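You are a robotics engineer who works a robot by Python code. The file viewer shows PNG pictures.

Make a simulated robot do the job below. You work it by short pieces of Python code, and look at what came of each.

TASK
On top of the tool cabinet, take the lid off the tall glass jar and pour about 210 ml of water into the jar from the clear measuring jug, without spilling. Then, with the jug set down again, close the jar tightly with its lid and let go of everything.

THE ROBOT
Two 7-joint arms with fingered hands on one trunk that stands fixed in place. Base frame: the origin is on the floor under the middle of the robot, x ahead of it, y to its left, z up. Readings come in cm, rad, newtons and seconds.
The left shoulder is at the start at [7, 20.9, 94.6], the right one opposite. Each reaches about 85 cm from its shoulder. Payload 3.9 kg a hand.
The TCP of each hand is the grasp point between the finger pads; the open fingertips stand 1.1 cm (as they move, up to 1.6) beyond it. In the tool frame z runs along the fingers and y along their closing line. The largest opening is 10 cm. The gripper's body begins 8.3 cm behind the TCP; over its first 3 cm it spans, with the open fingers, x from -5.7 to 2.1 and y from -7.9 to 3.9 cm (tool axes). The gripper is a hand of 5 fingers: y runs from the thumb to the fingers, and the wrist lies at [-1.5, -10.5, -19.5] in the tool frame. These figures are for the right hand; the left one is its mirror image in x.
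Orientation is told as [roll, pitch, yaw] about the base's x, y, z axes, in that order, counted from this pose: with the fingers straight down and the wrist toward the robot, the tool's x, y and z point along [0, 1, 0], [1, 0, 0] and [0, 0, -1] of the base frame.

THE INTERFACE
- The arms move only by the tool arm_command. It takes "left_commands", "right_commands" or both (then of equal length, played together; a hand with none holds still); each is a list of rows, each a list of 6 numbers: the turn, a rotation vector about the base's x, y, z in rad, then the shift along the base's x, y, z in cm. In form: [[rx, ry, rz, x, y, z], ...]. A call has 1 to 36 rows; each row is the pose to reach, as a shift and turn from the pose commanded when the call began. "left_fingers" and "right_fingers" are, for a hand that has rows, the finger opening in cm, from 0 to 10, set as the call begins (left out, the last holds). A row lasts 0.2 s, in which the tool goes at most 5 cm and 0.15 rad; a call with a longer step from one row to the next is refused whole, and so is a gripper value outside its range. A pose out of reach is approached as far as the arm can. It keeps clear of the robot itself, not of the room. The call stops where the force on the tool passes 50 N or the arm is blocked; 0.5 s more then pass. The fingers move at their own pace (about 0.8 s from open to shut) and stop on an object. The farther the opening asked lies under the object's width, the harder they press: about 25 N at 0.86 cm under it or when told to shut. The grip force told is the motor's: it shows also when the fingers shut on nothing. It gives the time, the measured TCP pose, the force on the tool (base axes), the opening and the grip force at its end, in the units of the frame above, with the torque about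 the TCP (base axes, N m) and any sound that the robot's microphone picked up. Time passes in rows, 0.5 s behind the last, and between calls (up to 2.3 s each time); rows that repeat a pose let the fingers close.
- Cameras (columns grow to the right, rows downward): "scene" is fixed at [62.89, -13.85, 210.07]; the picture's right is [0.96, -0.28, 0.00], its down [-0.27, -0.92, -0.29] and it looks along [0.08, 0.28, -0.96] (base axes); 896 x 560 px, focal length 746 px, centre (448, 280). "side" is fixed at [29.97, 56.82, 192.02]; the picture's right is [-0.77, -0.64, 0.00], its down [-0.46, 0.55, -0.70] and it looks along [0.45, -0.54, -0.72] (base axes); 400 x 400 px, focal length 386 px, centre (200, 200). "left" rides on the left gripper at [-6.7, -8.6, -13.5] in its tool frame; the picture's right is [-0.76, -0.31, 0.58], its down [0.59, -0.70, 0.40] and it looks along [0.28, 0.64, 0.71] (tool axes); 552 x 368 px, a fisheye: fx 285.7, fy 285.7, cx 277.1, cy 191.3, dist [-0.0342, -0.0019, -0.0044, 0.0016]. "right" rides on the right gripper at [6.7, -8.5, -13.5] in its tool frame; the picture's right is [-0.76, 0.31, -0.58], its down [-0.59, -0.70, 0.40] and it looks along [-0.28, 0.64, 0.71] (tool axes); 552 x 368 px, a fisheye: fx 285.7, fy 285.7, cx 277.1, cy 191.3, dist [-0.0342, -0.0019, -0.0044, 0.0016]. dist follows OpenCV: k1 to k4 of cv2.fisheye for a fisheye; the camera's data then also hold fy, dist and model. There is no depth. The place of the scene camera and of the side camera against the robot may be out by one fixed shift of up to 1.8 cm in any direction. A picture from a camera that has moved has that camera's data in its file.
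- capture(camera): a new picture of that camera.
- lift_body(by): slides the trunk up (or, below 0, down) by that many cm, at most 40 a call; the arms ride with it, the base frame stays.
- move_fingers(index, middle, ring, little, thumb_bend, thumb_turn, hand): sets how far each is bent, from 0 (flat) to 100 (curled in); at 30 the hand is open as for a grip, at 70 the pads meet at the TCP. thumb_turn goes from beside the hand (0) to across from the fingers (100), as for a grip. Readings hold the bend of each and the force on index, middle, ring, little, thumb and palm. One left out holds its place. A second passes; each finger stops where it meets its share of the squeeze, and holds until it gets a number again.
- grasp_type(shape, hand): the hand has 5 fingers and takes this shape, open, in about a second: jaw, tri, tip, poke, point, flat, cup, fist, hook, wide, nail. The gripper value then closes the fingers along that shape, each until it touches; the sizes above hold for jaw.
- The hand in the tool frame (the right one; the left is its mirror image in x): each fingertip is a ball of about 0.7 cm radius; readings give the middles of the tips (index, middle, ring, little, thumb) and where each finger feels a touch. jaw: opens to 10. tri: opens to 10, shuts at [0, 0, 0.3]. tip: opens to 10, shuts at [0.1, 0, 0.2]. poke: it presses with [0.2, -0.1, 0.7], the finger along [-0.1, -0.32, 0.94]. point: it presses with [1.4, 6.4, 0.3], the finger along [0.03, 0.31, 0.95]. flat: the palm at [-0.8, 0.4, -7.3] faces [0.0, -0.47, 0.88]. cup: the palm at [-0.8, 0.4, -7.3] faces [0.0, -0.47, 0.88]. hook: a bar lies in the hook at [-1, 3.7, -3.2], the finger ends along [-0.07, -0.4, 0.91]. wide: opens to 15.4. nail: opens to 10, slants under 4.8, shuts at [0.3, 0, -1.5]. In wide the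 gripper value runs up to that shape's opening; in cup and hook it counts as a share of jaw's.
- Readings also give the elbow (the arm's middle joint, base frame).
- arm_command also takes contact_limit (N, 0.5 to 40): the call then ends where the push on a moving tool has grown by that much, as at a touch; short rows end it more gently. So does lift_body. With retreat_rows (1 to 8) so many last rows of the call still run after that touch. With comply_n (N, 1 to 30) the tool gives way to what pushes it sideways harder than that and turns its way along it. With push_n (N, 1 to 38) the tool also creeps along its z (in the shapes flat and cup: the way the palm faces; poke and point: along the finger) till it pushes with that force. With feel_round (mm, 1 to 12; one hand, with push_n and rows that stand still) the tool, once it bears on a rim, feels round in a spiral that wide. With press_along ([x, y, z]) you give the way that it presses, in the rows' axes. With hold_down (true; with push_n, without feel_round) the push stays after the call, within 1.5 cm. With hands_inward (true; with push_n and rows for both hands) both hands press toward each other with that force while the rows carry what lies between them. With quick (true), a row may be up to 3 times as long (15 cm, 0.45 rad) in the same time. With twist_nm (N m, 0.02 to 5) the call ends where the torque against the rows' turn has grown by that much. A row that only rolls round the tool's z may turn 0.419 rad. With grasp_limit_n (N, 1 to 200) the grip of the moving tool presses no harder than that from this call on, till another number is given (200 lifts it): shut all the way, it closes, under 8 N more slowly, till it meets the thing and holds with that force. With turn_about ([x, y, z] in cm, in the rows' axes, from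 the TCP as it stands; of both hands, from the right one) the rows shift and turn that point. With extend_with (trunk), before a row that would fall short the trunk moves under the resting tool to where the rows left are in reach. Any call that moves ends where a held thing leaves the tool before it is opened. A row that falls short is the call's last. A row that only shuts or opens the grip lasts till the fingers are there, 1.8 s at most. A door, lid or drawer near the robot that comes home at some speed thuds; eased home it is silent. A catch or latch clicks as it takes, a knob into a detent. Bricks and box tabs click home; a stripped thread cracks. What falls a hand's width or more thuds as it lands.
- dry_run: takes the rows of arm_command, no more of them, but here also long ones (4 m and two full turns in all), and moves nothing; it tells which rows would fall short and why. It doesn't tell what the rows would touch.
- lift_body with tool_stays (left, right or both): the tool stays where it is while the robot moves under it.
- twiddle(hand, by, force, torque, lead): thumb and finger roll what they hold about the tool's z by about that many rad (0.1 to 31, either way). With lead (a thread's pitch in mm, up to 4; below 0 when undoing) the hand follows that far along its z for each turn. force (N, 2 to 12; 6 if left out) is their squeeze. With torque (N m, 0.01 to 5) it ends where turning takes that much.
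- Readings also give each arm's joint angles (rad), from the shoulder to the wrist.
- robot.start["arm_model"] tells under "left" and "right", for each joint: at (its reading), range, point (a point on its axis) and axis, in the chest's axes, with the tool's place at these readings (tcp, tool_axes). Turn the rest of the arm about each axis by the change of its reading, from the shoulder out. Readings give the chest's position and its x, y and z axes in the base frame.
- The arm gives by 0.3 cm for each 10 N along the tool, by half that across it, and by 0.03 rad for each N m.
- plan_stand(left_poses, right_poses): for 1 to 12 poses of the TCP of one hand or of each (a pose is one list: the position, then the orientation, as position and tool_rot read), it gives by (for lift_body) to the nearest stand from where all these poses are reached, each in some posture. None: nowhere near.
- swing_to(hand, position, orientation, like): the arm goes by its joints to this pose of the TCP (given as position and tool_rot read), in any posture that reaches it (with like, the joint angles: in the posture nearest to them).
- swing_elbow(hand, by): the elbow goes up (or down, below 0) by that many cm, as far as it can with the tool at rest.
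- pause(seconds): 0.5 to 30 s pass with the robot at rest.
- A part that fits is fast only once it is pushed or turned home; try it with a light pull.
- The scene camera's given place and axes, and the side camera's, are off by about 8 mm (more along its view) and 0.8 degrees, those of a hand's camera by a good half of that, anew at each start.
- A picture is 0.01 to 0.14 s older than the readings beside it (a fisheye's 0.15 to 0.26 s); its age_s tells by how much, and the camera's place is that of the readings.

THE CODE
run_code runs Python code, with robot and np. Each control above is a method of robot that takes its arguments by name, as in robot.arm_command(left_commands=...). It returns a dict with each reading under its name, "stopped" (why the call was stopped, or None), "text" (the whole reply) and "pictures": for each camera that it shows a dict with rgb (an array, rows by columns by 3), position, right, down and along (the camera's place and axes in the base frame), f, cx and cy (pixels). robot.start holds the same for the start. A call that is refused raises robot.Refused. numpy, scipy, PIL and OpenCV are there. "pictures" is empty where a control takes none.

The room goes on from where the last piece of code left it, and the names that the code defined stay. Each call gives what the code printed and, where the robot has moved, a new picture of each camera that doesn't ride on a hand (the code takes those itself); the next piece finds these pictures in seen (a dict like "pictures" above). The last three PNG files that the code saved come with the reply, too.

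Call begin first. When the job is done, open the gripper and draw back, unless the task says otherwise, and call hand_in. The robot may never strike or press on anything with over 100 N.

Request:
begin()

```text
The code runs in /workdir/runs/start0.
time_s: 0.0
left_position: [40.49, 15.62, 131.64]
left_tool_rot: [0.0, 0.0, 0.0]
left_ft_force: [-0.6, -0.3, 0.3]
left_ft_torque: [-0.02, 0.0, -0.01]
left_grip_width: 9.97
left_finger_force: 0.0
left_shape: jaw
left_bend: [30.0, 30.0, 30.0, 30.0, 30.0, 98.0]
left_finger forces: [0.0, 0.1, 0.0, 0.1, 0.1, 0.0]
left_fingertips: [[-0.65, 5.48, 0.0], [1.04, 5.72, 0.42], [2.8, 5.87, -0.05], [4.3, 5.43, -2.12], [-0.02, -5.83, 0.36]]
left_joint angles: [2.951, 0.229, 0.974, 0.648, 0.134, -2.489, 1.307]
left_elbow: [13.99, 25.02, 122.48]
right_position: [41.18, -13.16, 131.71]
right_tool_rot: [0.0, -0.002, -0.001]
right_ft_force: [-0.6, 1.0, 0.8]
right_ft_torque: [0.0, 0.04, -0.03]
right_grip_width: 9.98
right_finger_force: 0.0
right_shape: jaw
right_bend: [30.0, 30.0, 30.0, 30.0, 30.0, 98.0]
right_finger forces: [0.0, 0.1, 0.0, 0.0, 0.0, 0.0]
right_fingertips: [[0.58, 5.5, -0.04], [-1.11, 5.72, 0.4], [-2.75, 5.71, 0.01], [-4.31, 5.29, -2.03], [-0.07, -5.76, 0.26]]
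right_joint angles: [2.934, 0.145, 0.913, 0.571, 0.192, -2.471, 1.288]
right_elbow: [14.73, -22.83, 122.57]
trunk travel left (down, up): [-58.7, 25.3]
chest position: [0.02, -0.04, 94.6]
chest axes: [[1.0, 0.0, 0.0], [0.0, 1.0, 0.0], [0.0, 0.0, 1.0]]
at 0 s; pictures: scene, side
```

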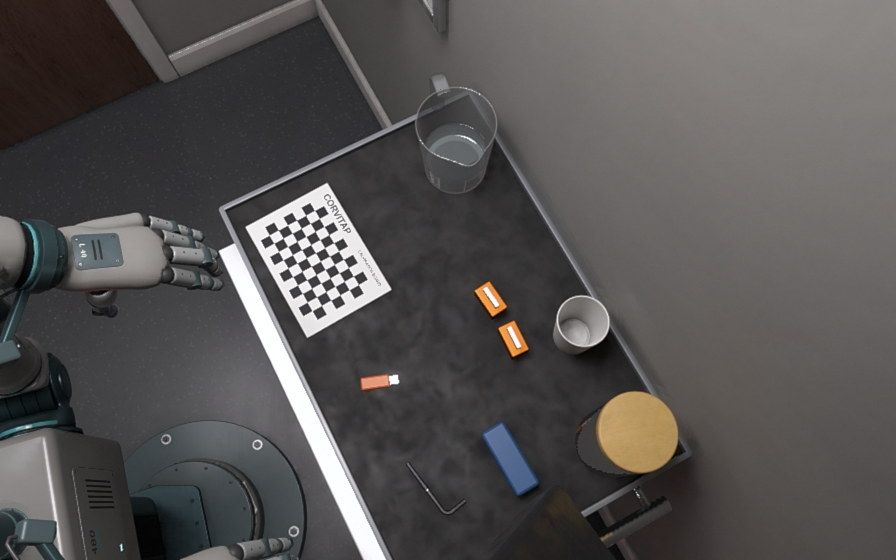

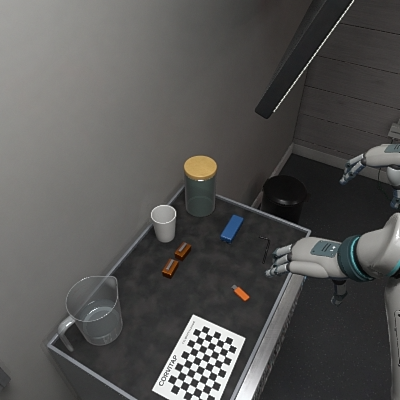

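```python
import os, cv2, json
from PIL import Image
print(os.getcwd())
s=robot.start
for k,v in s.items():
    if k not in('pictures','text'): print(k, v)
for c,p in s['pictures'].items():
    print(c,{k:v for k,v in p.items() if k!='rgb'})
def save(img,name,box=None,scale=1):
    im=Image.fromarray(np.asarray(img).astype(np.uint8))
    if box: im=im.crop(box)
    if scale!=1: im=im.resize((int(im.width*scale),int(im.height*scale)),Image.BICUBIC)
    im.save(name)
sc=s['pictures']['scene']; sd=s['pictures']['side']
save(sc['rgb'],'a.png',(380,50,540,210),6)
save(sc['rgb'],'b.png',(540,360,720,540),5)
save(sd['rgb'],'c.png',(30,130,290,400),4)
```

```text
/workdir/runs/start0
stopped None
time_s 0.0
left_position [40.49, 15.62, 131.64]
left_tool_rot [0.0, 0.0, 0.0]
left_ft_force [-0.6, -0.3, 0.3]
left_ft_torque [-0.02, 0.0, -0.01]
left_grip_width 9.97
left_finger_force 0.0
left_shape jaw
left_bend [30.0, 30.0, 30.0, 30.0, 30.0, 98.0]
left_finger forces [0.0, 0.1, 0.0, 0.1, 0.1, 0.0]
left_fingertips [[-0.65, 5.48, 0.0], [1.04, 5.72, 0.42], [2.8, 5.87, -0.05], [4.3, 5.43, -2.12], [-0.02, -5.83, 0.36]]
left_joint angles [2.951, 0.229, 0.974, 0.648, 0.134, -2.489, 1.307]
left_elbow [13.99, 25.02, 122.48]
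right_position [41.18, -13.16, 131.71]
right_tool_rot [0.0, -0.002, -0.001]
right_ft_force [-0.6, 1.0, 0.8]
right_ft_torque [0.0, 0.04, -0.03]
right_grip_width 9.98
right_finger_force 0.0
right_shape jaw
right_bend [30.0, 30.0, 30.0, 30.0, 30.0, 98.0]
right_finger forces [0.0, 0.1, 0.0, 0.0, 0.0, 0.0]
right_fingertips [[0.58, 5.5, -0.04], [-1.11, 5.72, 0.4], [-2.75, 5.71, 0.01], [-4.31, 5.29, -2.03], [-0.07, -5.76, 0.26]]
right_joint angles [2.934, 0.145, 0.913, 0.571, 0.192, -2.471, 1.288]
right_elbow [14.73, -22.83, 122.57]
trunk travel left (down, up) [-58.7, 25.3]
chest position [0.02, -0.04, 94.6]
chest axes [[1.0, 0.0, 0.0], [0.0, 1.0, 0.0], [0.0, 0.0, 1.0]]
arm_model {'left': {'at': [2.95188, 0.22899, 0.97477, 0.64699, 0.13456, -2.48884, 1.30673], 'range': [[-1.15192, 2.96706], [-0.40143, 2.56563], [-2.56563, 2.56563], [0.03491, 2.51327], [-2.86234, 2.86234], [-2.86234, 2.86234], [-3.00197, 3.00197]], 'point': [[7.0, 13.95, 0.0], [7.0, 20.87, 0.0], [8.58, 22.84, 8.27], [14.03, 25.02, 27.79], [18.36, 24.05, 38.05], [29.82, 17.07, 56.62], [33.13, 17.07, 52.23]], 'axis': [[0.0, -1.0, 0.0], [-0.9821, 0.0, 0.1885], [-0.1836, -0.2269, -0.9565], [0.7887, 0.5467, -0.2811], [-0.5002, 0.3048, -0.8105], [-0.9685, -0.2261, -0.1045], [-0.6025, 0.0, 0.7981]], 'slides': [False, False, False, False, False, False, False], 'tcp': [40.35, 15.57, 37.13], 'tool_axes': [[0.0, 1.0, 0.0], [1.0, 0.0, 0.0009], [0.0009, 0.0, -1.0]]}, 'right': {'at': [2.93337, 0.14521, 0.91368, 0.57142, 0.19251, -2.47139, 1.28893], 'range': [[-1.15192, 2.96706], [-0.40143, 2.56563], [-2.56563, 2.56563], [0.03491, 2.51327], [-2.86234, 2.86234], [-2.86234, 2.86234], [-3.00197, 3.00197]], 'point': [[7.0, -13.95, 0.0], [7.0, -20.87, 0.0], [8.77, -22.13, 8.37], [14.74, -22.72, 27.85], [18.99, -21.65, 38.14], [30.63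, -14.73, 56.61], [33.94, -14.73, 52.22]], 'axis': [[0.0, -1.0, 0.0], [0.9784, 0.0, -0.2067], [0.2045, -0.1447, 0.9681], [-0.7563, 0.6045, 0.2501], [0.5081, 0.302, 0.8066], [0.9652, -0.2406, 0.1021], [0.6026, 0.0001, -0.798]], 'slides': [False, False, False, False, False, False, False], 'tcp': [41.17, -13.23, 37.13], 'tool_axes': [[-0.0003, 1.0, -0.0002], [1.0, 0.0003, 0.001], [0.001, -0.0001, -1.0]]}}
scene {'position': array([ 62.89, -13.85, 210.07]), 'right': array([ 0.9591, -0.2831,  0.    ]), 'down': array([-0.271 , -0.9183, -0.2886]), 'along': array([ 0.0817,  0.2768, -0.9575]), 'f': 746.2, 'cx': 448.0, 'cy': 280.0, 'age_s': 0.078}
right {'position': array([ 32.67,  -6.58, 145.09]), 'right': array([ 0.305 , -0.7571,  0.5778]), 'down': array([-0.7032, -0.5881, -0.3994]), 'along': array([ 0.6422, -0.2845, -0.7118]), 'f': 285.7, 'cx': 277.1, 'cy': 191.3, 'fy': 285.7, 'dist': array([-0.0342, -0.0019, -0.0044,  0.0016]), 'model': 'fisheye', 'age_s': 0.195}
left {'position': array([ 31.67,   8.9 , 145.21]), 'right': array([-0.3069, -0.7565, -0.5775]), 'down': array([-0.702 ,  0.5897, -0.3994]), 'along': array([ 0.6427,  0.2828, -0.712 ]), 'f': 285.7, 'cx': 277.1, 'cy': 191.3, 'fy': 285.7, 'dist': array([-0.0342, -0.0019, -0.0044,  0.0016]), 'model': 'fisheye', 'age_s': 0.242}
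side {'position': array([ 29.97,  56.82, 192.02]), 'right': array([-0.7685, -0.6399,  0.    ]), 'down': array([-0.4586,  0.5509, -0.6973]), 'along': array([ 0.4462, -0.5359, -0.7168]), 'f': 385.6, 'cx': 200.0, 'cy': 200.0, 'age_s': 0.097}
at 0 s; pictures: a.png, b.png, c.png
```

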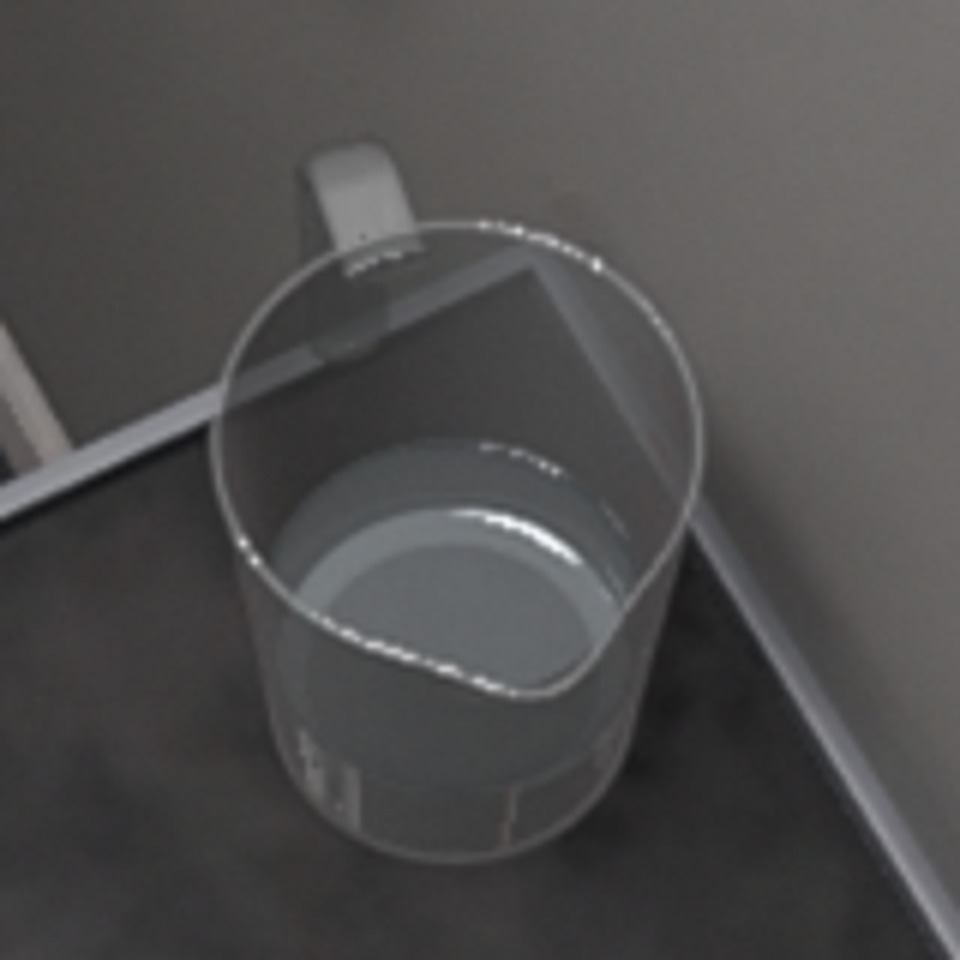

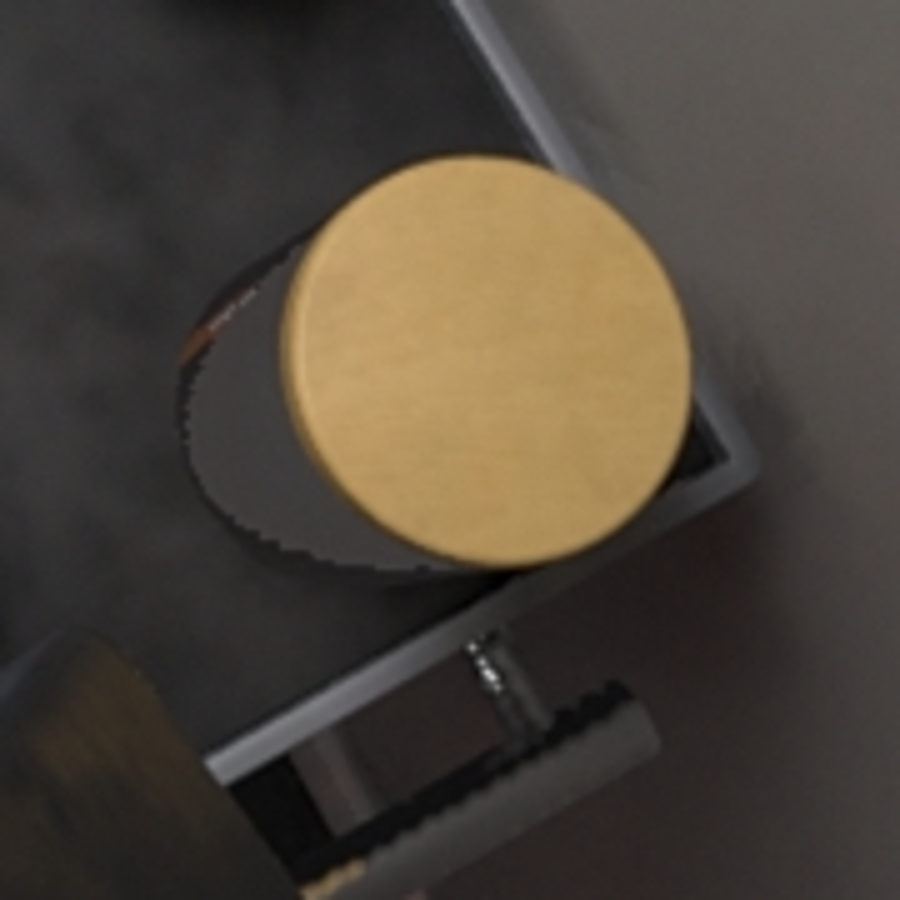

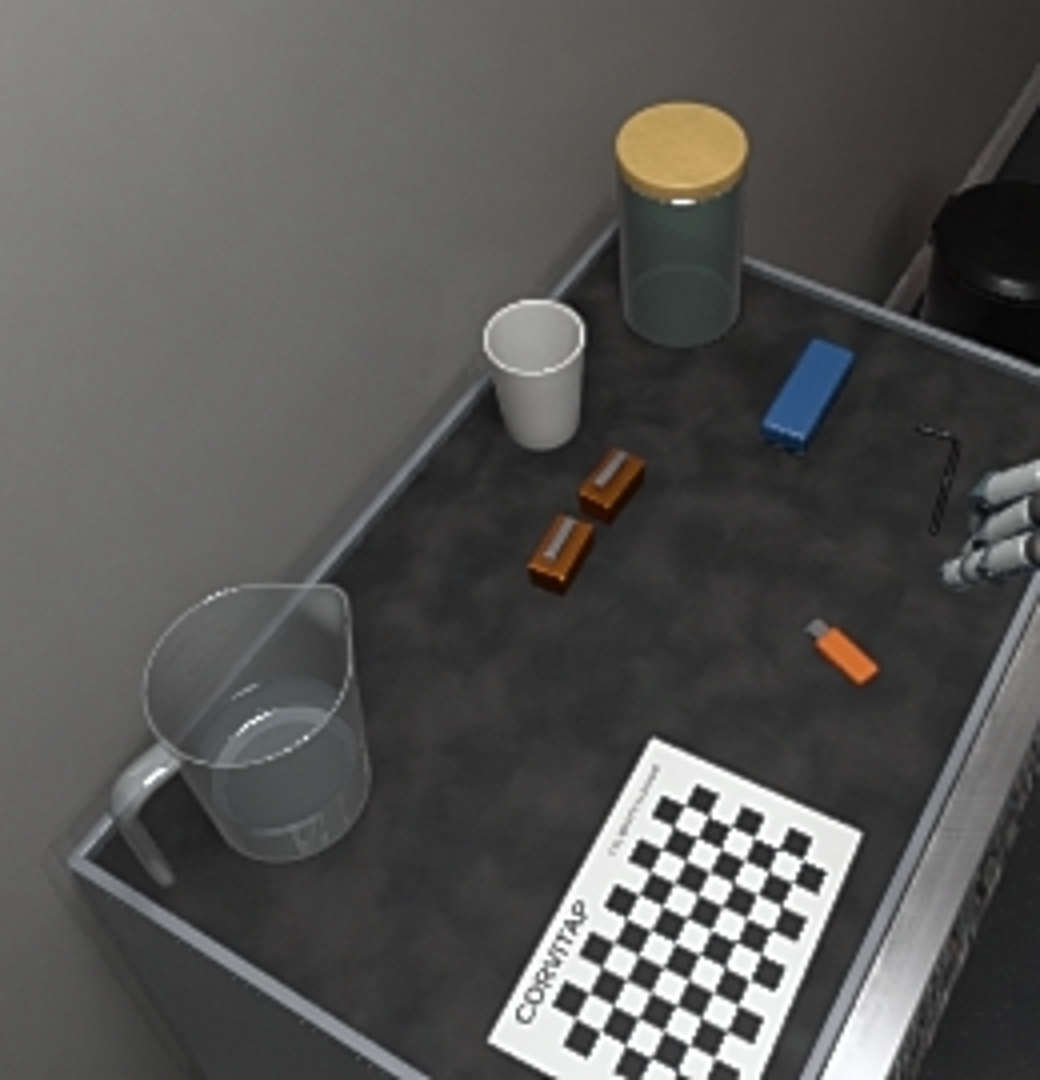

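```python
from scipy.spatial.transform import Rotation as Rot
from scipy.optimize import least_squares
np.set_printoptions(precision=2,suppress=True,linewidth=150)
def ray(c,u,v):
    if c.get('model')=='fisheye':
        K=np.array([[c['f'],0,c['cx']],[0,c['fy'],c['cy']],[0,0,1.]])
        xd=(u-c['cx'])/c['f']; yd=(v-c['cy'])/c['fy']; td=np.hypot(xd,yd); k=c['dist']; t=td
        for _ in range(20):
            t=td/(1+k[0]*t**2+k[1]*t**4+k[2]*t**6+k[3]*t**8)
        d=np.array([np.sin(t)*xd/max(td,1e-9),np.sin(t)*yd/max(td,1e-9),np.cos(t)])
    else:
        d=np.array([(u-c['cx'])/c['f'],(v-c['cy'])/c['f'],1.])
    w=d[0]*np.array(c['right'])+d[1]*np.array(c['down'])+d[2]*np.array(c['along'])
    return np.array(c['position'],float),w/np.linalg.norm(w)
def proj(c,P):
    P=np.atleast_2d(np.array(P,float))-np.array(c['position'])
    x=P@np.array(c['right']); y=P@np.array(c['down']); z=P@np.array(c['along'])
    if c.get('model')=='fisheye':
        r=np.hypot(x,y); t=np.arctan2(r,z); k=c['dist']
        td=t*(1+k[0]*t**2+k[1]*t**4+k[2]*t**6+k[3]*t**8)
        return np.stack([c['cx']+c['f']*td*x/np.maximum(r,1e-9),c['cy']+c['fy']*td*y/np.maximum(r,1e-9)],1)
    return np.stack([c['cx']+c['f']*x/z,c['cy']+c['f']*y/z],1)
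def tri(obs):
    A=np.zeros((3,3));b=np.zeros(3);L=[]
    for c,u,v in obs:
        o,d=ray(c,u,v);M=np.eye(3)-np.outer(d,d);A+=M;b+=M@o;L.append((o,M))
    P=np.linalg.solve(A,b)
    return P,[round(float(np.linalg.norm(M@(P-o))),2) for o,M in L]
def onz(c,u,v,z):
    o,d=ray(c,u,v);return o+d*(z-o[2])/d[2]
L0=s['pictures']['left'];R0=s['pictures']['right']
save(L0['rgb'],'a.png',scale=2);save(R0['rgb'],'b.png',scale=2)
def S(u,v): return (sd,30+u/4-.5,130+v/4-.5)
print('lid',tri([(sc,637,431.5),S(682,145)]))
print('cup',tri([(sc,582,321),S(535,337)]))
print('card',tri([(sc,391,289),S(654,737)]),tri([(sc,308,337),S(863,833)]),tri([(sc,328,183),S(488,1041)]))
print('spout',tri([(sc,380+540/6,50+695/6),S(345,590)]))
print('corner',tri([(sc,380+535/6,50+255/6),S(75,858)]))
save(sd['rgb'],'c.png',scale=2.5)
```

```text
lid (array([ 87.91, -12.25, 114.58]), [0.34, 0.34])
cup (array([ 88.  ,   4.63, 106.87]), [0.26, 0.26])
card (array([63.39, 19.77, 97.43]), [0.12, 0.12]) (array([49.02, 16.1 , 96.92]), [0.14, 0.14]) (array([58.32, 40.33, 97.23]), [0.01, 0.01])
spout (array([ 79.07,  30.06, 111.81]), [0.13, 0.13])
corner (array([85.29, 49.28, 98.29]), [0.06, 0.06])
at 0 s; pictures: a.png, b.png, c.png
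```

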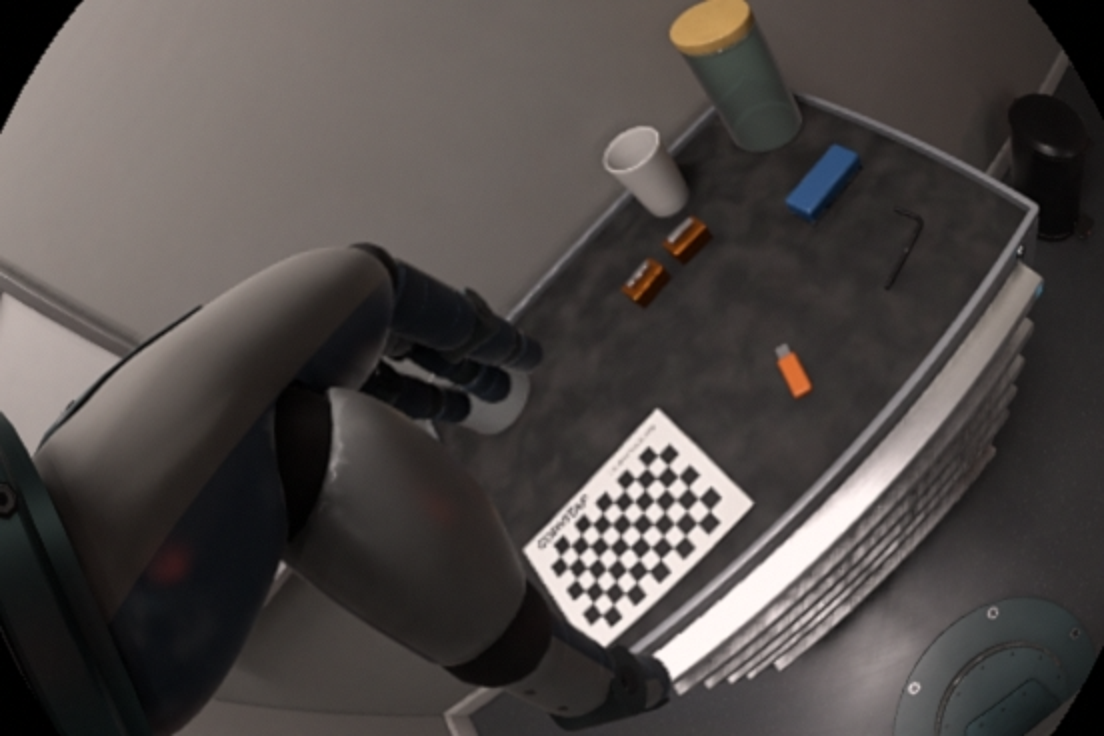

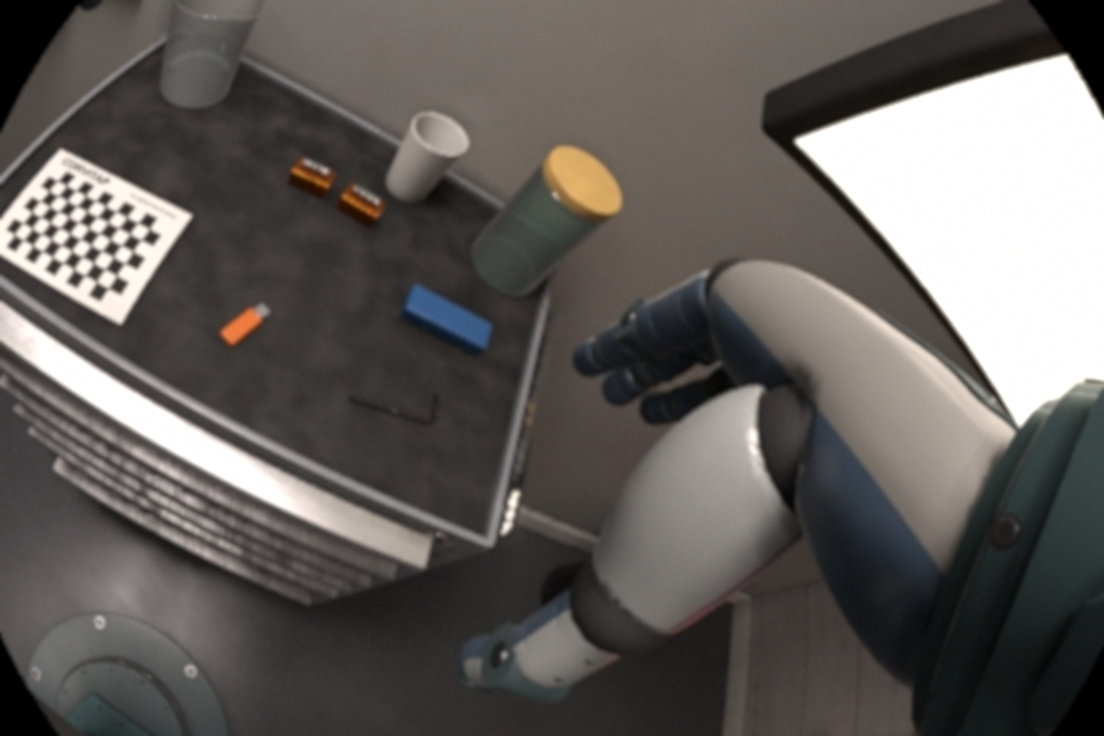

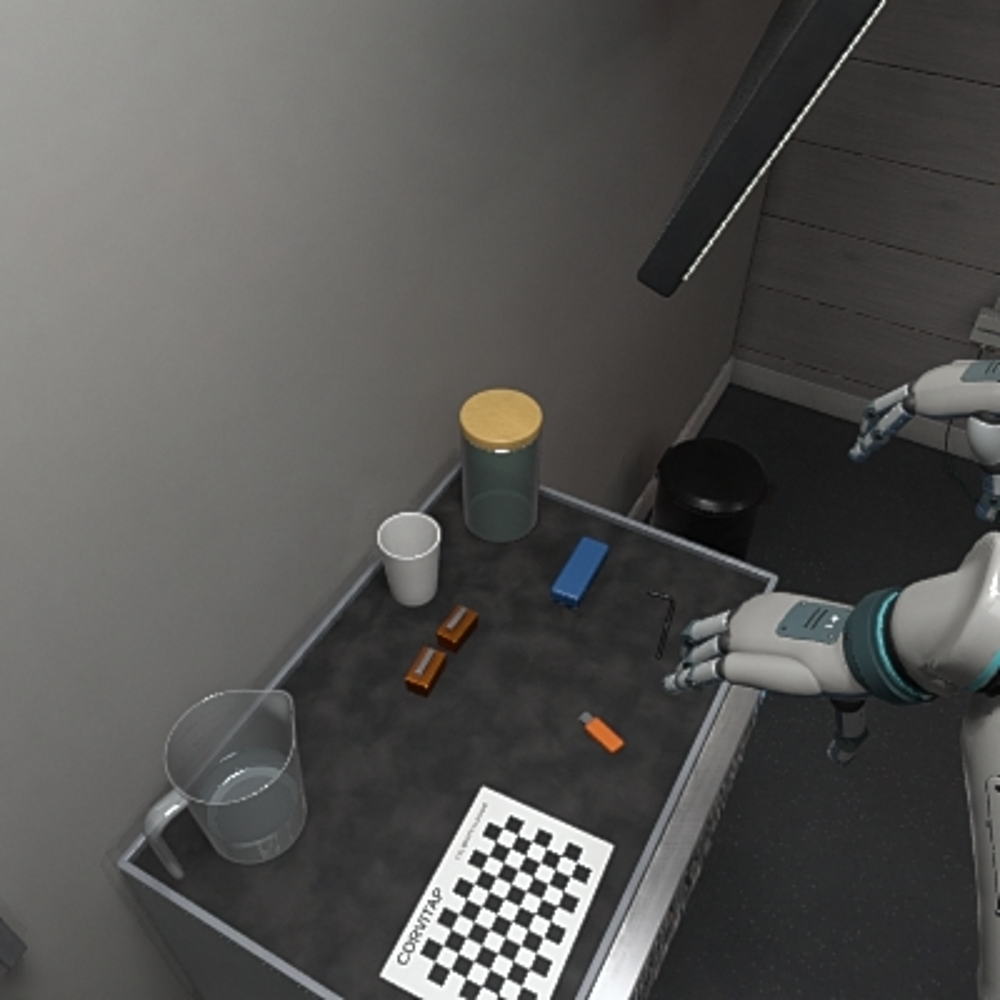

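```python
def LL(u,v,c=None): return (c or L0,u/2-.25,v/2-.25)
def RR(u,v,c=None): return (c or R0,u/2-.25,v/2-.25)
def S2(u,v): return (sd,u/2.5-.3,v/2.5-.3)
print('card a',tri([LL(658,408),RR(192,215)]))
print('card b',tri([LL(754,503),RR(121,323)]))
print('card c',tri([LL(523,550),RR(60,149)]))
print('lid',tri([LL(710,22),RR(584,178)]),tri([LL(710,22),RR(584,178),(sc,637,431.5),S(682,145)]))
print('cup',tri([LL(632,149),RR(440,133)]))
print('corner NR',tri([LL(1037,207),RR(492,541)]),tri([LL(1037,207),RR(492,541),S2(775,578)]))
for n,(u,v) in dict(NL=(221,208),FR=(690,455),FL=(469,92)).items(): print(n,onz(sc,u,v,98))
print('lamp tip', tri([S2(686,279),RR(796,141)]), tri([S2(640,278),RR(766,96)]), tri([S2(668,295),RR(764,128)]))
print('lamp sc', tri([(sc,557,486),RR(766,96)]),tri([(sc,557,486),S2(640,278)]))
for n,(u,v) in dict(blue=(511,458),o1=(490,299),o2=(514,338),usb=(380,381),hexk=(408,464),hexk2=(446,513),cup=(575,335)).items(): print(n,onz(sc,u,v,98))
save(sc['rgb'],'a.png',(440,400,760,560),4)
```

```text
card a (array([65.09, 19.15, 94.92]), [0.02, 0.02])
card b (array([50.21, 15.49, 95.16]), [0.23, 0.23])
card c (array([61.32, 42.26, 92.32]), [0.01, 0.01])
lid (array([ 85.85, -12.48, 115.03]), [0.38, 0.38]) (array([ 88.01, -12.71, 113.99]), [0.59, 0.55, 0.73, 0.13])
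cup (array([ 88.33,   3.42, 106.04]), [0.36, 0.36])
corner NR (array([ 52.95, -25.13,  99.86]), [0.32, 0.32]) (array([ 53.51, -25.78,  98.17]), [0.48, 0.52, 0.63])
NL [40.72 40.58 98.  ]
FR [ 98.88 -17.17  98.  ]
FL [85.31 49.51 98.  ]
lamp tip (array([ 68.88, -18.53, 138.06]), [0.48, 0.48]) (array([ 72.53, -15.79, 137.99]), [0.51, 0.51]) (array([ 69.6 , -16.7 , 136.81]), [0.47, 0.47])
lamp sc (array([ 73.12, -15.37, 137.47]), [0.26, 0.26]) (array([ 72.57, -15.28, 138.91]), [0.44, 0.44])
blue [ 73.59 -10.15  98.  ]
o1 [77.85 13.73 98.  ]
o2 [79.53  6.78 98.  ]
usb [58.12  6.2  98.  ]
hexk [58.91 -6.71 98.  ]
hexk2 [ 62.3  -14.83  98.  ]
cup [88.65  4.58 98.  ]
at 0 s; pictures: a.png
```

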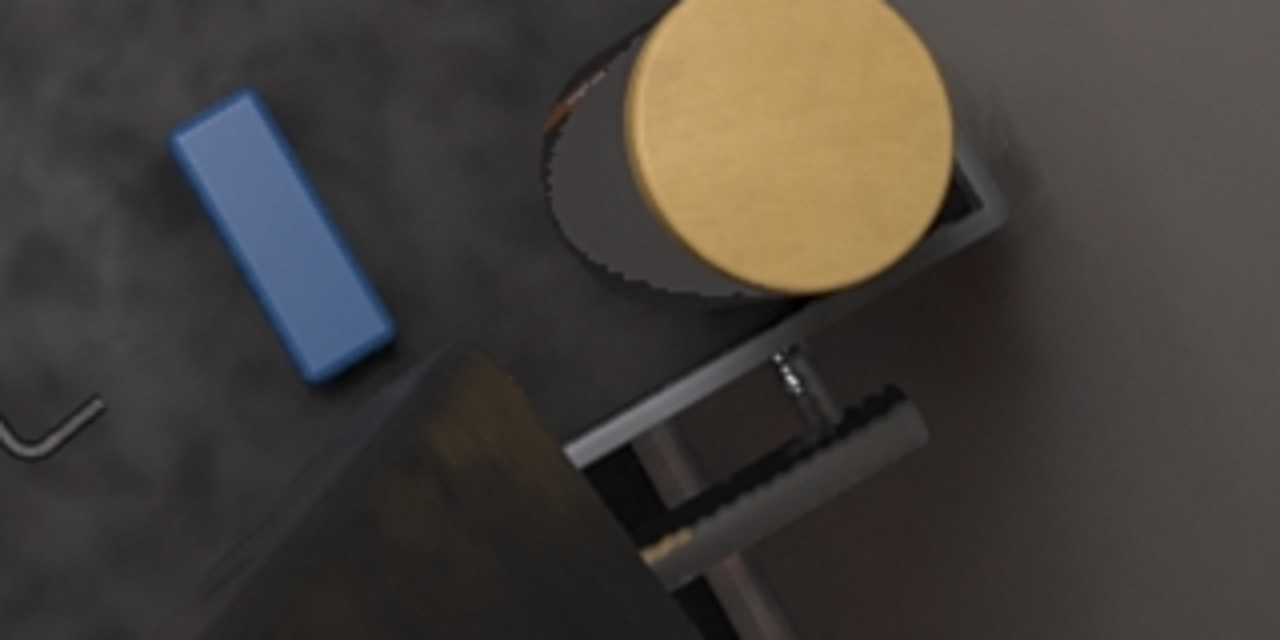

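```python
def plane(a,b):
    o,d1=ray(*a);_,d2=ray(*b);n=np.cross(d1,d2);n/=np.linalg.norm(n);return o,n
def hit(a,pl):
    o,d=ray(*a);return o+d*((pl[0]-o)@pl[1])/(d@pl[1])
pl=plane(S2(686,279),S2(885,0))
for q in [(796,141),(900,100),(1066,55)]: print('e1',hit(RR(*q),pl))
pl2=plane((sc,557,486),(sc,610,560))
for q in [(766,96),(764,128),(796,141),(900,262),(1016,428)]: print('e2',hit(RR(*q),pl2))
pl3=plane((sc,557,486),(sc,490,555))
for q in [(766,96),(900,35),(1020,0)]: print('e3',hit(RR(*q),pl3))
for q in [(640,278),(710,140),(785,0)]: print('e3s',hit(S2(*q),pl3))
print(robot.plan_stand.__doc__)
for side,pose in [('right',[88,-12.5,113,0,0,0]),('right',[88,-12.5,113,0,-0.5,0]),('right',[88,-12.5,105,0,-1.2,0]),('left',[88,-12.5,113,0,0,0]),('left',[78,37,105,0,-1.2,0]),('left',[78,37,105,0,0,0])]:
    r=robot.plan_stand(**{side+'_poses':[pose]}); print(side,pose,r['text'])
```

```text
e1 [ 69.12 -18.33 137.62]
e1 [ 65.96 -19.05 145.32]
e1 [ 61.67 -20.58 156.03]
e2 [ 73.38 -15.69 137.41]
e2 [ 74.34 -17.7  135.32]
e2 [ 75.04 -20.23 136.4 ]
e2 [ 81.21 -38.37 135.9 ]
e2 [100.06 -94.48 135.94]
e3 [ 72.45 -15.48 137.58]
e3 [ 68.37 -16.62 148.17]
e3 [ 64.64 -17.82 156.15]
e3s [ 72.19 -15.5  138.84]
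e3s [ 67.52 -16.52 154.07]
e3s [ 63.61 -17.46 165.96]
None
right [88, -12.5, 113, 0, 0, 0] by: None
right [88, -12.5, 113, 0, -0.5, 0] by: None
right [88, -12.5, 105, 0, -1.2, 0] by: 10.0
left [88, -12.5, 113, 0, 0, 0] by: None
left [78, 37, 105, 0, -1.2, 0] by: 0.0
left [78, 37, 105, 0, 0, 0] by: None
at 0 s; pictures: scene, side
```

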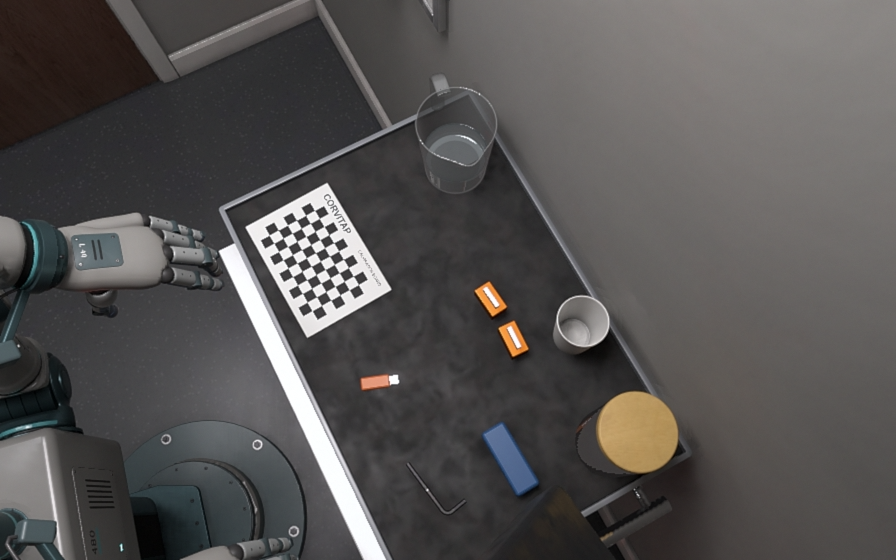

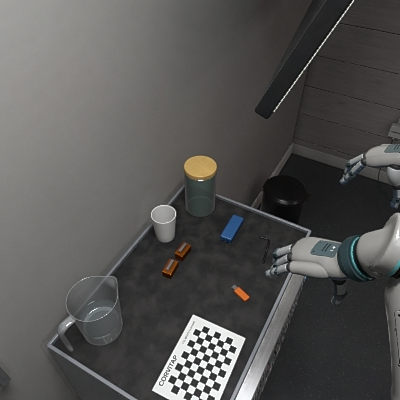

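```python
R00=np.array([[0,1,0],[1,0,0],[0,0,-1.]]).T
def rpy2R(r): return Rot.from_euler('xyz',r).as_matrix()@R00
def R2rpy(R): return Rot.from_matrix(R@R00.T).as_euler('xyz')
def rv(v): return Rot.from_rotvec(np.array(v,float)).as_matrix()
def Rz(a): return rv([0,0,np.radians(a)])
AM=s['arm_model']
def fk(side,q,chest_z):
    m=AM[side];Rm=np.eye(3);t=np.zeros(3);pts=[];axs=[]
    for i in range(7):
        p=Rm@np.array(m['point'][i])+t;a=Rm@np.array(m['axis'][i]);a/=np.linalg.norm(a)
        pts.append(p);axs.append(a)
        Ri=rv(a*(q[i]-m['at'][i]));Rm=Ri@Rm;t=Ri@(t-p)+p
    off=np.array([0,0,chest_z])
    return Rm@np.array(m['tcp'])+t+off, Rm@np.array(m['tool_axes']).T, np.array(pts)+off, np.array(axs)
def ik(side,p,R,cz,q0,w=0.02,elbow=None):
    rg=np.array(AM[side]['range'])
    def f(q):
        P,Rr,pts,_=fk(side,q,cz)
        return np.r_[P-p,20*Rot.from_matrix(Rr@R.T).as_rotvec(),w*(q-q0)]
    r=least_squares(f,np.clip(q0,rg[:,0]+.03,rg[:,1]-.03),bounds=(rg[:,0]+.02,rg[:,1]-.02))
    return r.x,np.linalg.norm(r.fun[:6])
def sideR(side,a):
    a=np.radians(a)
    return rpy2R([np.pi/2,0,-np.pi/2+a]) if side=='right' else rpy2R([-np.pi/2,0,np.pi/2+a])
ST={'r':s}
def pose(side,r=None):
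    r=r or ST['r'];return np.array(r[side+'_position']),rpy2R(r[side+'_tool_rot'])
def show(r,sides=('left','right')):
    if r.get('stopped'): print('STOPPED',r['stopped'])
    for sd_ in sides:
        print(sd_[0].upper(),'t',r['time_s'],'p',r[sd_+'_position'],'rot',r[sd_+'_tool_rot'],'F',r[sd_+'_ft_force'],'T',r[sd_+'_ft_torque'],'w',r[sd_+'_grip_width'],'gf',r[sd_+'_finger_force'],'ff',r[sd_+'_finger forces'],'q',r[sd_+'_joint angles'],'el',r[sd_+'_elbow'])
    for k in r:
        if 'sound' in k or 'heard' in k: print(k,r[k])
for side in('left','right'):
    print(fk(side,np.array(s[side+'_joint angles']),94.6)[:3])
rng=np.random.default_rng(0)
def sols(side,p,R,cz,n=20):
    rg=np.array(AM[side]['range']);out=[]
    for i in range(n):
        q0=rng.uniform(rg[:,0],rg[:,1]);q,e=ik(side,np.array(p,float),R,cz,q0,w=0.001)
        if e<0.1: out.append((q,fk(side,q,cz)[2][3]))
    return out
for a in (0,10,20,30,40,50,60):
    for x in (88,90):
        p=[x,-12.3,107];R=sideR('right',a)
        print(a,x,robot.plan_stand(right_poses=[list(p)+list(R2rpy(R))])['text'],end=' | ')
    print()
for q,e in sols('right',[88,-12.3,107],sideR('right',30),110,12): print(q,e)
```

```text
(array([ 40.4 ,  15.59, 131.67]), array([[-0.,  1., -0.],
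       [ 1.,  0.,  0.],
       [ 0., -0., -1.]]), array([[  7.  ,  13.95,  94.6 ],
       [  7.  ,  20.87,  94.6 ],
       [  8.59,  22.84, 102.87],
       [ 14.06,  25.02, 122.38],
       [ 18.4 ,  24.04, 132.64],
       [ 29.9 ,  17.05, 151.18],
       [ 33.2 ,  17.06, 146.79]]))
(array([ 41.16, -13.25, 131.76]), array([[ 0.,  1.,  0.],
       [ 1., -0., -0.],
       [-0.,  0., -1.]]), array([[  7.  , -13.95,  94.6 ],
       [  7.  , -20.87,  94.6 ],
       [  8.76, -22.13, 102.97],
       [ 14.72, -22.72, 122.45],
       [ 18.97, -21.65, 132.75],
       [ 30.6 , -14.74, 151.23],
       [ 33.91, -14.74, 146.84]]))
0 88 by: None | 0 90 by: None | 
10 88 by: None | 10 90 by: None | 
20 88 by: None | 20 90 by: None | 
30 88 by: 10.0 | 30 90 by: None | 
40 88 by: 10.0 | 40 90 by: None | 
50 88 by: None | 50 90 by: None | 
60 88 by: None | 60 90 by: None | 
[ 1.12  0.12  2.55  0.84 -0.68  0.61 -0.66] [ 34.01 -22.72  99.72]
[ 1.72  0.26  1.03  0.84 -2.84 -0.75 -2.51] [ 35.42 -25.69 112.84]
[ 1.52  0.32  1.51  0.84 -0.3   0.75 -0.05] [ 35.26 -27.02 108.39]
[ 1.17  0.18  2.38  0.84 -0.63  0.65 -0.56] [ 34.28 -24.05 100.79]
[ 1.93 -0.27 -0.26  0.84 -2.36 -0.52 -1.69] [ 34.17 -13.9  117.25]
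[ 1.88  0.1   0.54  0.84 -2.64 -0.71 -2.21] [ 35.23 -22.26 116.35]
[1.84 0.16 0.69 0.84 0.07 0.72 0.47] [ 35.32 -23.5  115.46]
[1.84 0.15 0.68 0.84 0.07 0.72 0.47] [ 35.32 -23.44 115.51]
at 0 s; pictures: scene, side
```

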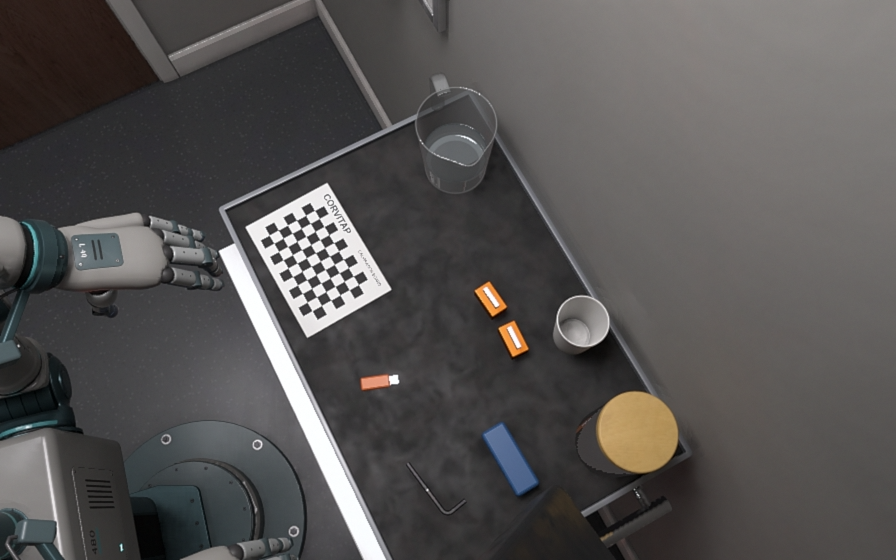

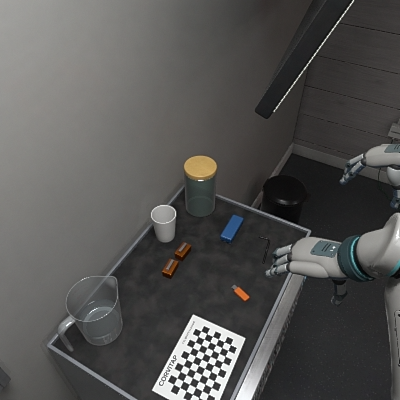

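```python
def upd(r):
    ST['r']=r;return r
def rows_to(side,p,R,vl=3.0,va=0.10,n=None,ease=True):
    p0,R0_=pose(side);dp=np.array(p,float)-p0;w=Rot.from_matrix(R@R0_.T).as_rotvec()
    k=1.5 if ease else 1.
    if n is None: n=int(max(2,np.ceil(k*max(np.linalg.norm(dp)/vl,np.linalg.norm(w)/va))))
    ts=np.arange(1,n+1)/n
    if ease: ts=ts*ts*(3-2*ts)
    return [list(map(float,np.r_[w*t,dp*t])) for t in ts]
def goto(side,p,R=None,vl=3.5,va=0.12,n=None,ease=True,check=True,quiet=False,**kw):
    if R is None: R=pose(side)[1]
    for it in range(6):
        rows=rows_to(side,p,R,vl,va,n,ease)
        last=len(rows)<=36
        if not last:
            rows=rows_to(side,p,R,vl,va,n,False); last=len(rows)<=36; rows=rows[:36]
        if check:
            d=robot.dry_run(**{side+'_commands':rows})
            ST['dry']=d
            if 'short' in d['text'] and not('no row' in d['text'].lower() or 'none' in d['text'].lower()[:60]):
                print('DRY',d['text']);raise RuntimeError('dry')
        r=upd(robot.arm_command(**{side+'_commands':rows},**kw))
        if last or r['stopped']: break
    if not quiet or r['stopped']: show(r,(side,))
    return r
def cap(c):
    r=robot.capture(camera=c);return r['pictures'][c]
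r=upd(robot.lift_body(by=13,tool_stays='both'));print(r['text'])
d=robot.dry_run(left_commands=rows_to('left',[48,25,122],rpy2R([0,-0.3,0.3])));print(d)
d=robot.dry_run(left_commands=[[0,0,0,20,0,0],[0,0,0,70,0,0]]);print(d)
```

```text
time_s: 2.5
left_position: [40.35, 15.58, 131.51]
left_tool_rot: [0.0, 0.0, 0.0]
left_ft_force: [-0.2, 0.1, -0.3]
left_ft_torque: [0.01, -0.01, 0.05]
left_grip_width: 9.97
left_finger_force: 0.1
left_shape: jaw
left_bend: [30.0, 30.0, 30.0, 30.0, 30.0, 98.0]
left_finger forces: [0.0, 0.2, 0.1, 0.1, 0.0, 0.0]
left_fingertips: [[-0.65, 5.48, 0.0], [1.04, 5.72, 0.42], [2.8, 5.87, -0.05], [4.3, 5.43, -2.12], [-0.02, -5.83, 0.36]]
left_joint angles: [2.955, 0.709, 1.166, 1.527, -0.314, -2.108, 1.463]
left_elbow: [12.46, 37.79, 130.38]
right_position: [41.18, -13.37, 131.59]
right_tool_rot: [0.0, -0.002, -0.001]
right_ft_force: [0.5, -0.2, -0.1]
right_ft_torque: [-0.02, -0.01, 0.01]
right_grip_width: 9.98
right_finger_force: 0.1
right_shape: jaw
right_bend: [30.0, 30.0, 30.0, 30.0, 30.0, 98.0]
right_finger forces: [0.1, 0.0, 0.0, 0.1, 0.1, 0.1]
right_fingertips: [[0.58, 5.5, -0.04], [-1.11, 5.72, 0.4], [-2.75, 5.71, 0.01], [-4.31, 5.29, -2.03], [-0.07, -5.76, 0.26]]
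right_joint angles: [2.962, 0.635, 1.133, 1.496, -0.312, -2.046, 1.44]
right_elbow: [12.78, -35.65, 131.69]
trunk travel left (down, up): [-71.7, 12.3]
chest position: [-0.01, -0.06, 107.62]
chest axes: [[1.0, 0.0, 0.0], [0.0, 1.0, -0.0001], [0.0, 0.0001, 1.0]]
{'stopped': None, 'text': 'every row is in reach\nleft fingertips at the last pose, as now bent (base frame): [[53.2, 26.0, 123.8], [53.0, 27.7, 123.5], [52.5, 29.3, 123.9], [51.1, 30.4, 125.8], [42.8, 23.4, 120.2]]', 'every row is in reach': '', 'left fingertips at the last pose, as now bent (base frame)': [[53.2, 26.0, 123.8], [53.0, 27.7, 123.5], [52.5, 29.3, 123.9], [51.1, 30.4, 125.8], [42.8, 23.4, 120.2]], 'pictures': {}}
{'stopped': None, 'text': 'left hand would fall short: row 2 (row 2: the arm is stretched; short by 48.0 cm and 0.0 rad; no clear posture reaches the last pose from here; with extend_with the robot looks for a place from which the rows are in reach)\nleft fingertips at the last pose, as now bent (base frame): [[115.9, 15.0, 131.7], [116.1, 16.7, 131.3], [116.2, 18.4, 131.7], [115.8, 19.9, 133.8], [104.6, 15.6, 131.4]]', 'left hand would fall short': 'row 2 (row 2: the arm is stretched; short by 48.0 cm and 0.0 rad; no clear posture reaches the last pose from here; with extend_with the robot looks for a place from which the rows are in reach)', 'left fingertips at the last pose, as now bent (base frame)': [[115.9, 15.0, 131.7], [116.1, 16.7, 131.3], [116.2, 18.4, 131.7], [115.8, 19.9, 133.8], [104.6, 15.6, 131.4]], 'pictures': {}}
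at 3 s; pictures: scene, side
```

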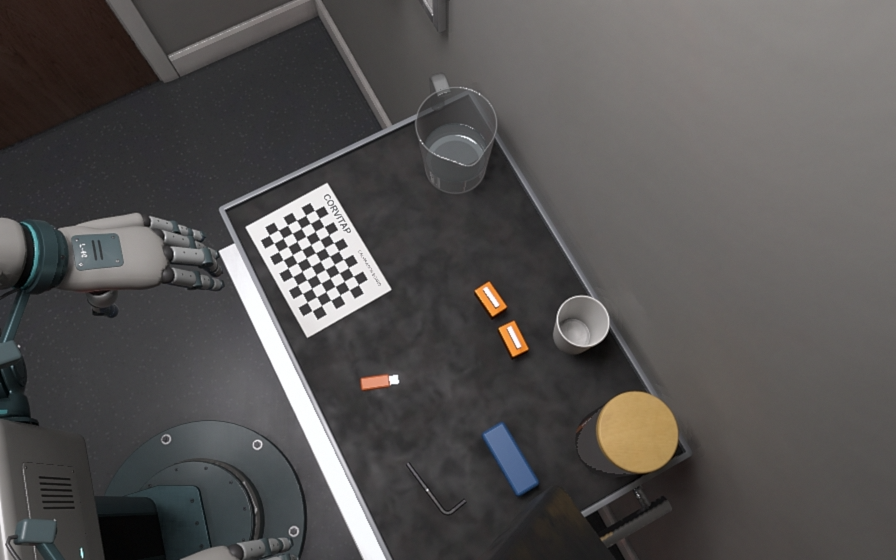

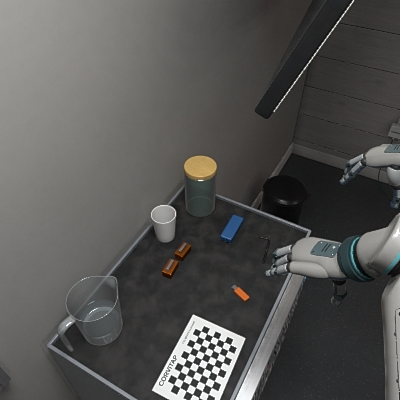

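```python
def goto(side,p,R=None,vl=3.5,va=0.12,n=None,ease=True,check=True,quiet=False,**kw):
    if R is None: R=pose(side)[1]
    for it in range(6):
        rows=rows_to(side,p,R,vl,va,n,ease)
        last=len(rows)<=36
        if not last:
            rows=rows_to(side,p,R,vl,va,n,False); last=len(rows)<=36; rows=rows[:36]
        if check:
            d=robot.dry_run(**{side+'_commands':rows})
            if 'every row is in reach' not in d['text']:
                print('DRY',d['text']);raise RuntimeError('dry')
        r=upd(robot.arm_command(**{side+'_commands':rows},**kw))
        if last or r['stopped']: break
    if not quiet or r['stopped']: show(r,(side,))
    return r
V=[]
def view(side,tag=''):
    upd(robot.pause(seconds=0.5))
    c=dict(cap(side));c['side']=side;c['tcp'],c['R']=pose(side);c['tag']=tag;V.append(c);return c
def mosaic(cs,name,cols=2,scale=1):
    ims=[np.asarray(c['rgb'] if isinstance(c,dict) else c) for c in cs]
    while len(ims)%cols: ims.append(np.zeros_like(ims[0]))
    save(np.vstack([np.hstack(ims[i:i+cols]) for i in range(0,len(ims),cols)]),name,scale=scale)
for p,r_ in [([46,38,122],[0,0,0]),([52,36,114],[0,0,0.2]),([52,42,118],[0,-0.3,0.6]),([58,46,122],[0,-0.4,0.4])]:
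    goto('left',p,rpy2R(r_));view('left')
mosaic(V[-4:],'a.png',scale=1.5)
```

```text
L t 5.1 p [46.02, 37.91, 122.11] rot [0.0, 0.0, 0.0] F [-0.8, -0.3, 1.0] T [0.0, 0.02, 0.02] w 9.97 gf 0.0 ff [0.0, 0.0, 0.0, 0.0, 0.0, 0.1] q [2.569, 1.262, 1.421, 1.588, -0.693, -2.183, 1.098] el [13.56, 47.49, 117.05]
L t 7.1 p [52.01, 36.03, 114.09] rot [0.002, 0.0, 0.197] F [-0.1, -0.5, -1.3] T [0.01, 0.0, 0.02] w 9.97 gf 0.1 ff [0.0, 0.0, 0.0, 0.0, 0.1, 0.0] q [2.389, 1.26, 1.37, 1.716, -0.997, -1.937, 1.237] el [15.69, 47.15, 115.85]
L t 9.2 p [51.83, 42.09, 117.95] rot [-0.002, -0.302, 0.605] F [-0.9, -1.6, 1.0] T [-0.01, 0.02, 0.01] w 9.97 gf 0.1 ff [0.0, 0.0, 0.0, 0.0, 0.1, 0.1] q [2.478, 1.332, 1.333, 1.848, -1.358, -2.005, 1.593] el [13.3, 48.06, 114.56]
L t 10.9 p [58.17, 45.88, 122.09] rot [0.001, -0.401, 0.401] F [-1.1, 0.0, -0.1] T [0.01, -0.02, 0.01] w 9.97 gf 0.0 ff [0.1, 0.1, 0.0, 0.0, 0.1, 0.0] q [2.423, 1.253, 1.368, 1.552, -1.478, -1.599, 1.093] el [15.15, 47.46, 116.18]
at 11 s; pictures: scene, side, a.png
```

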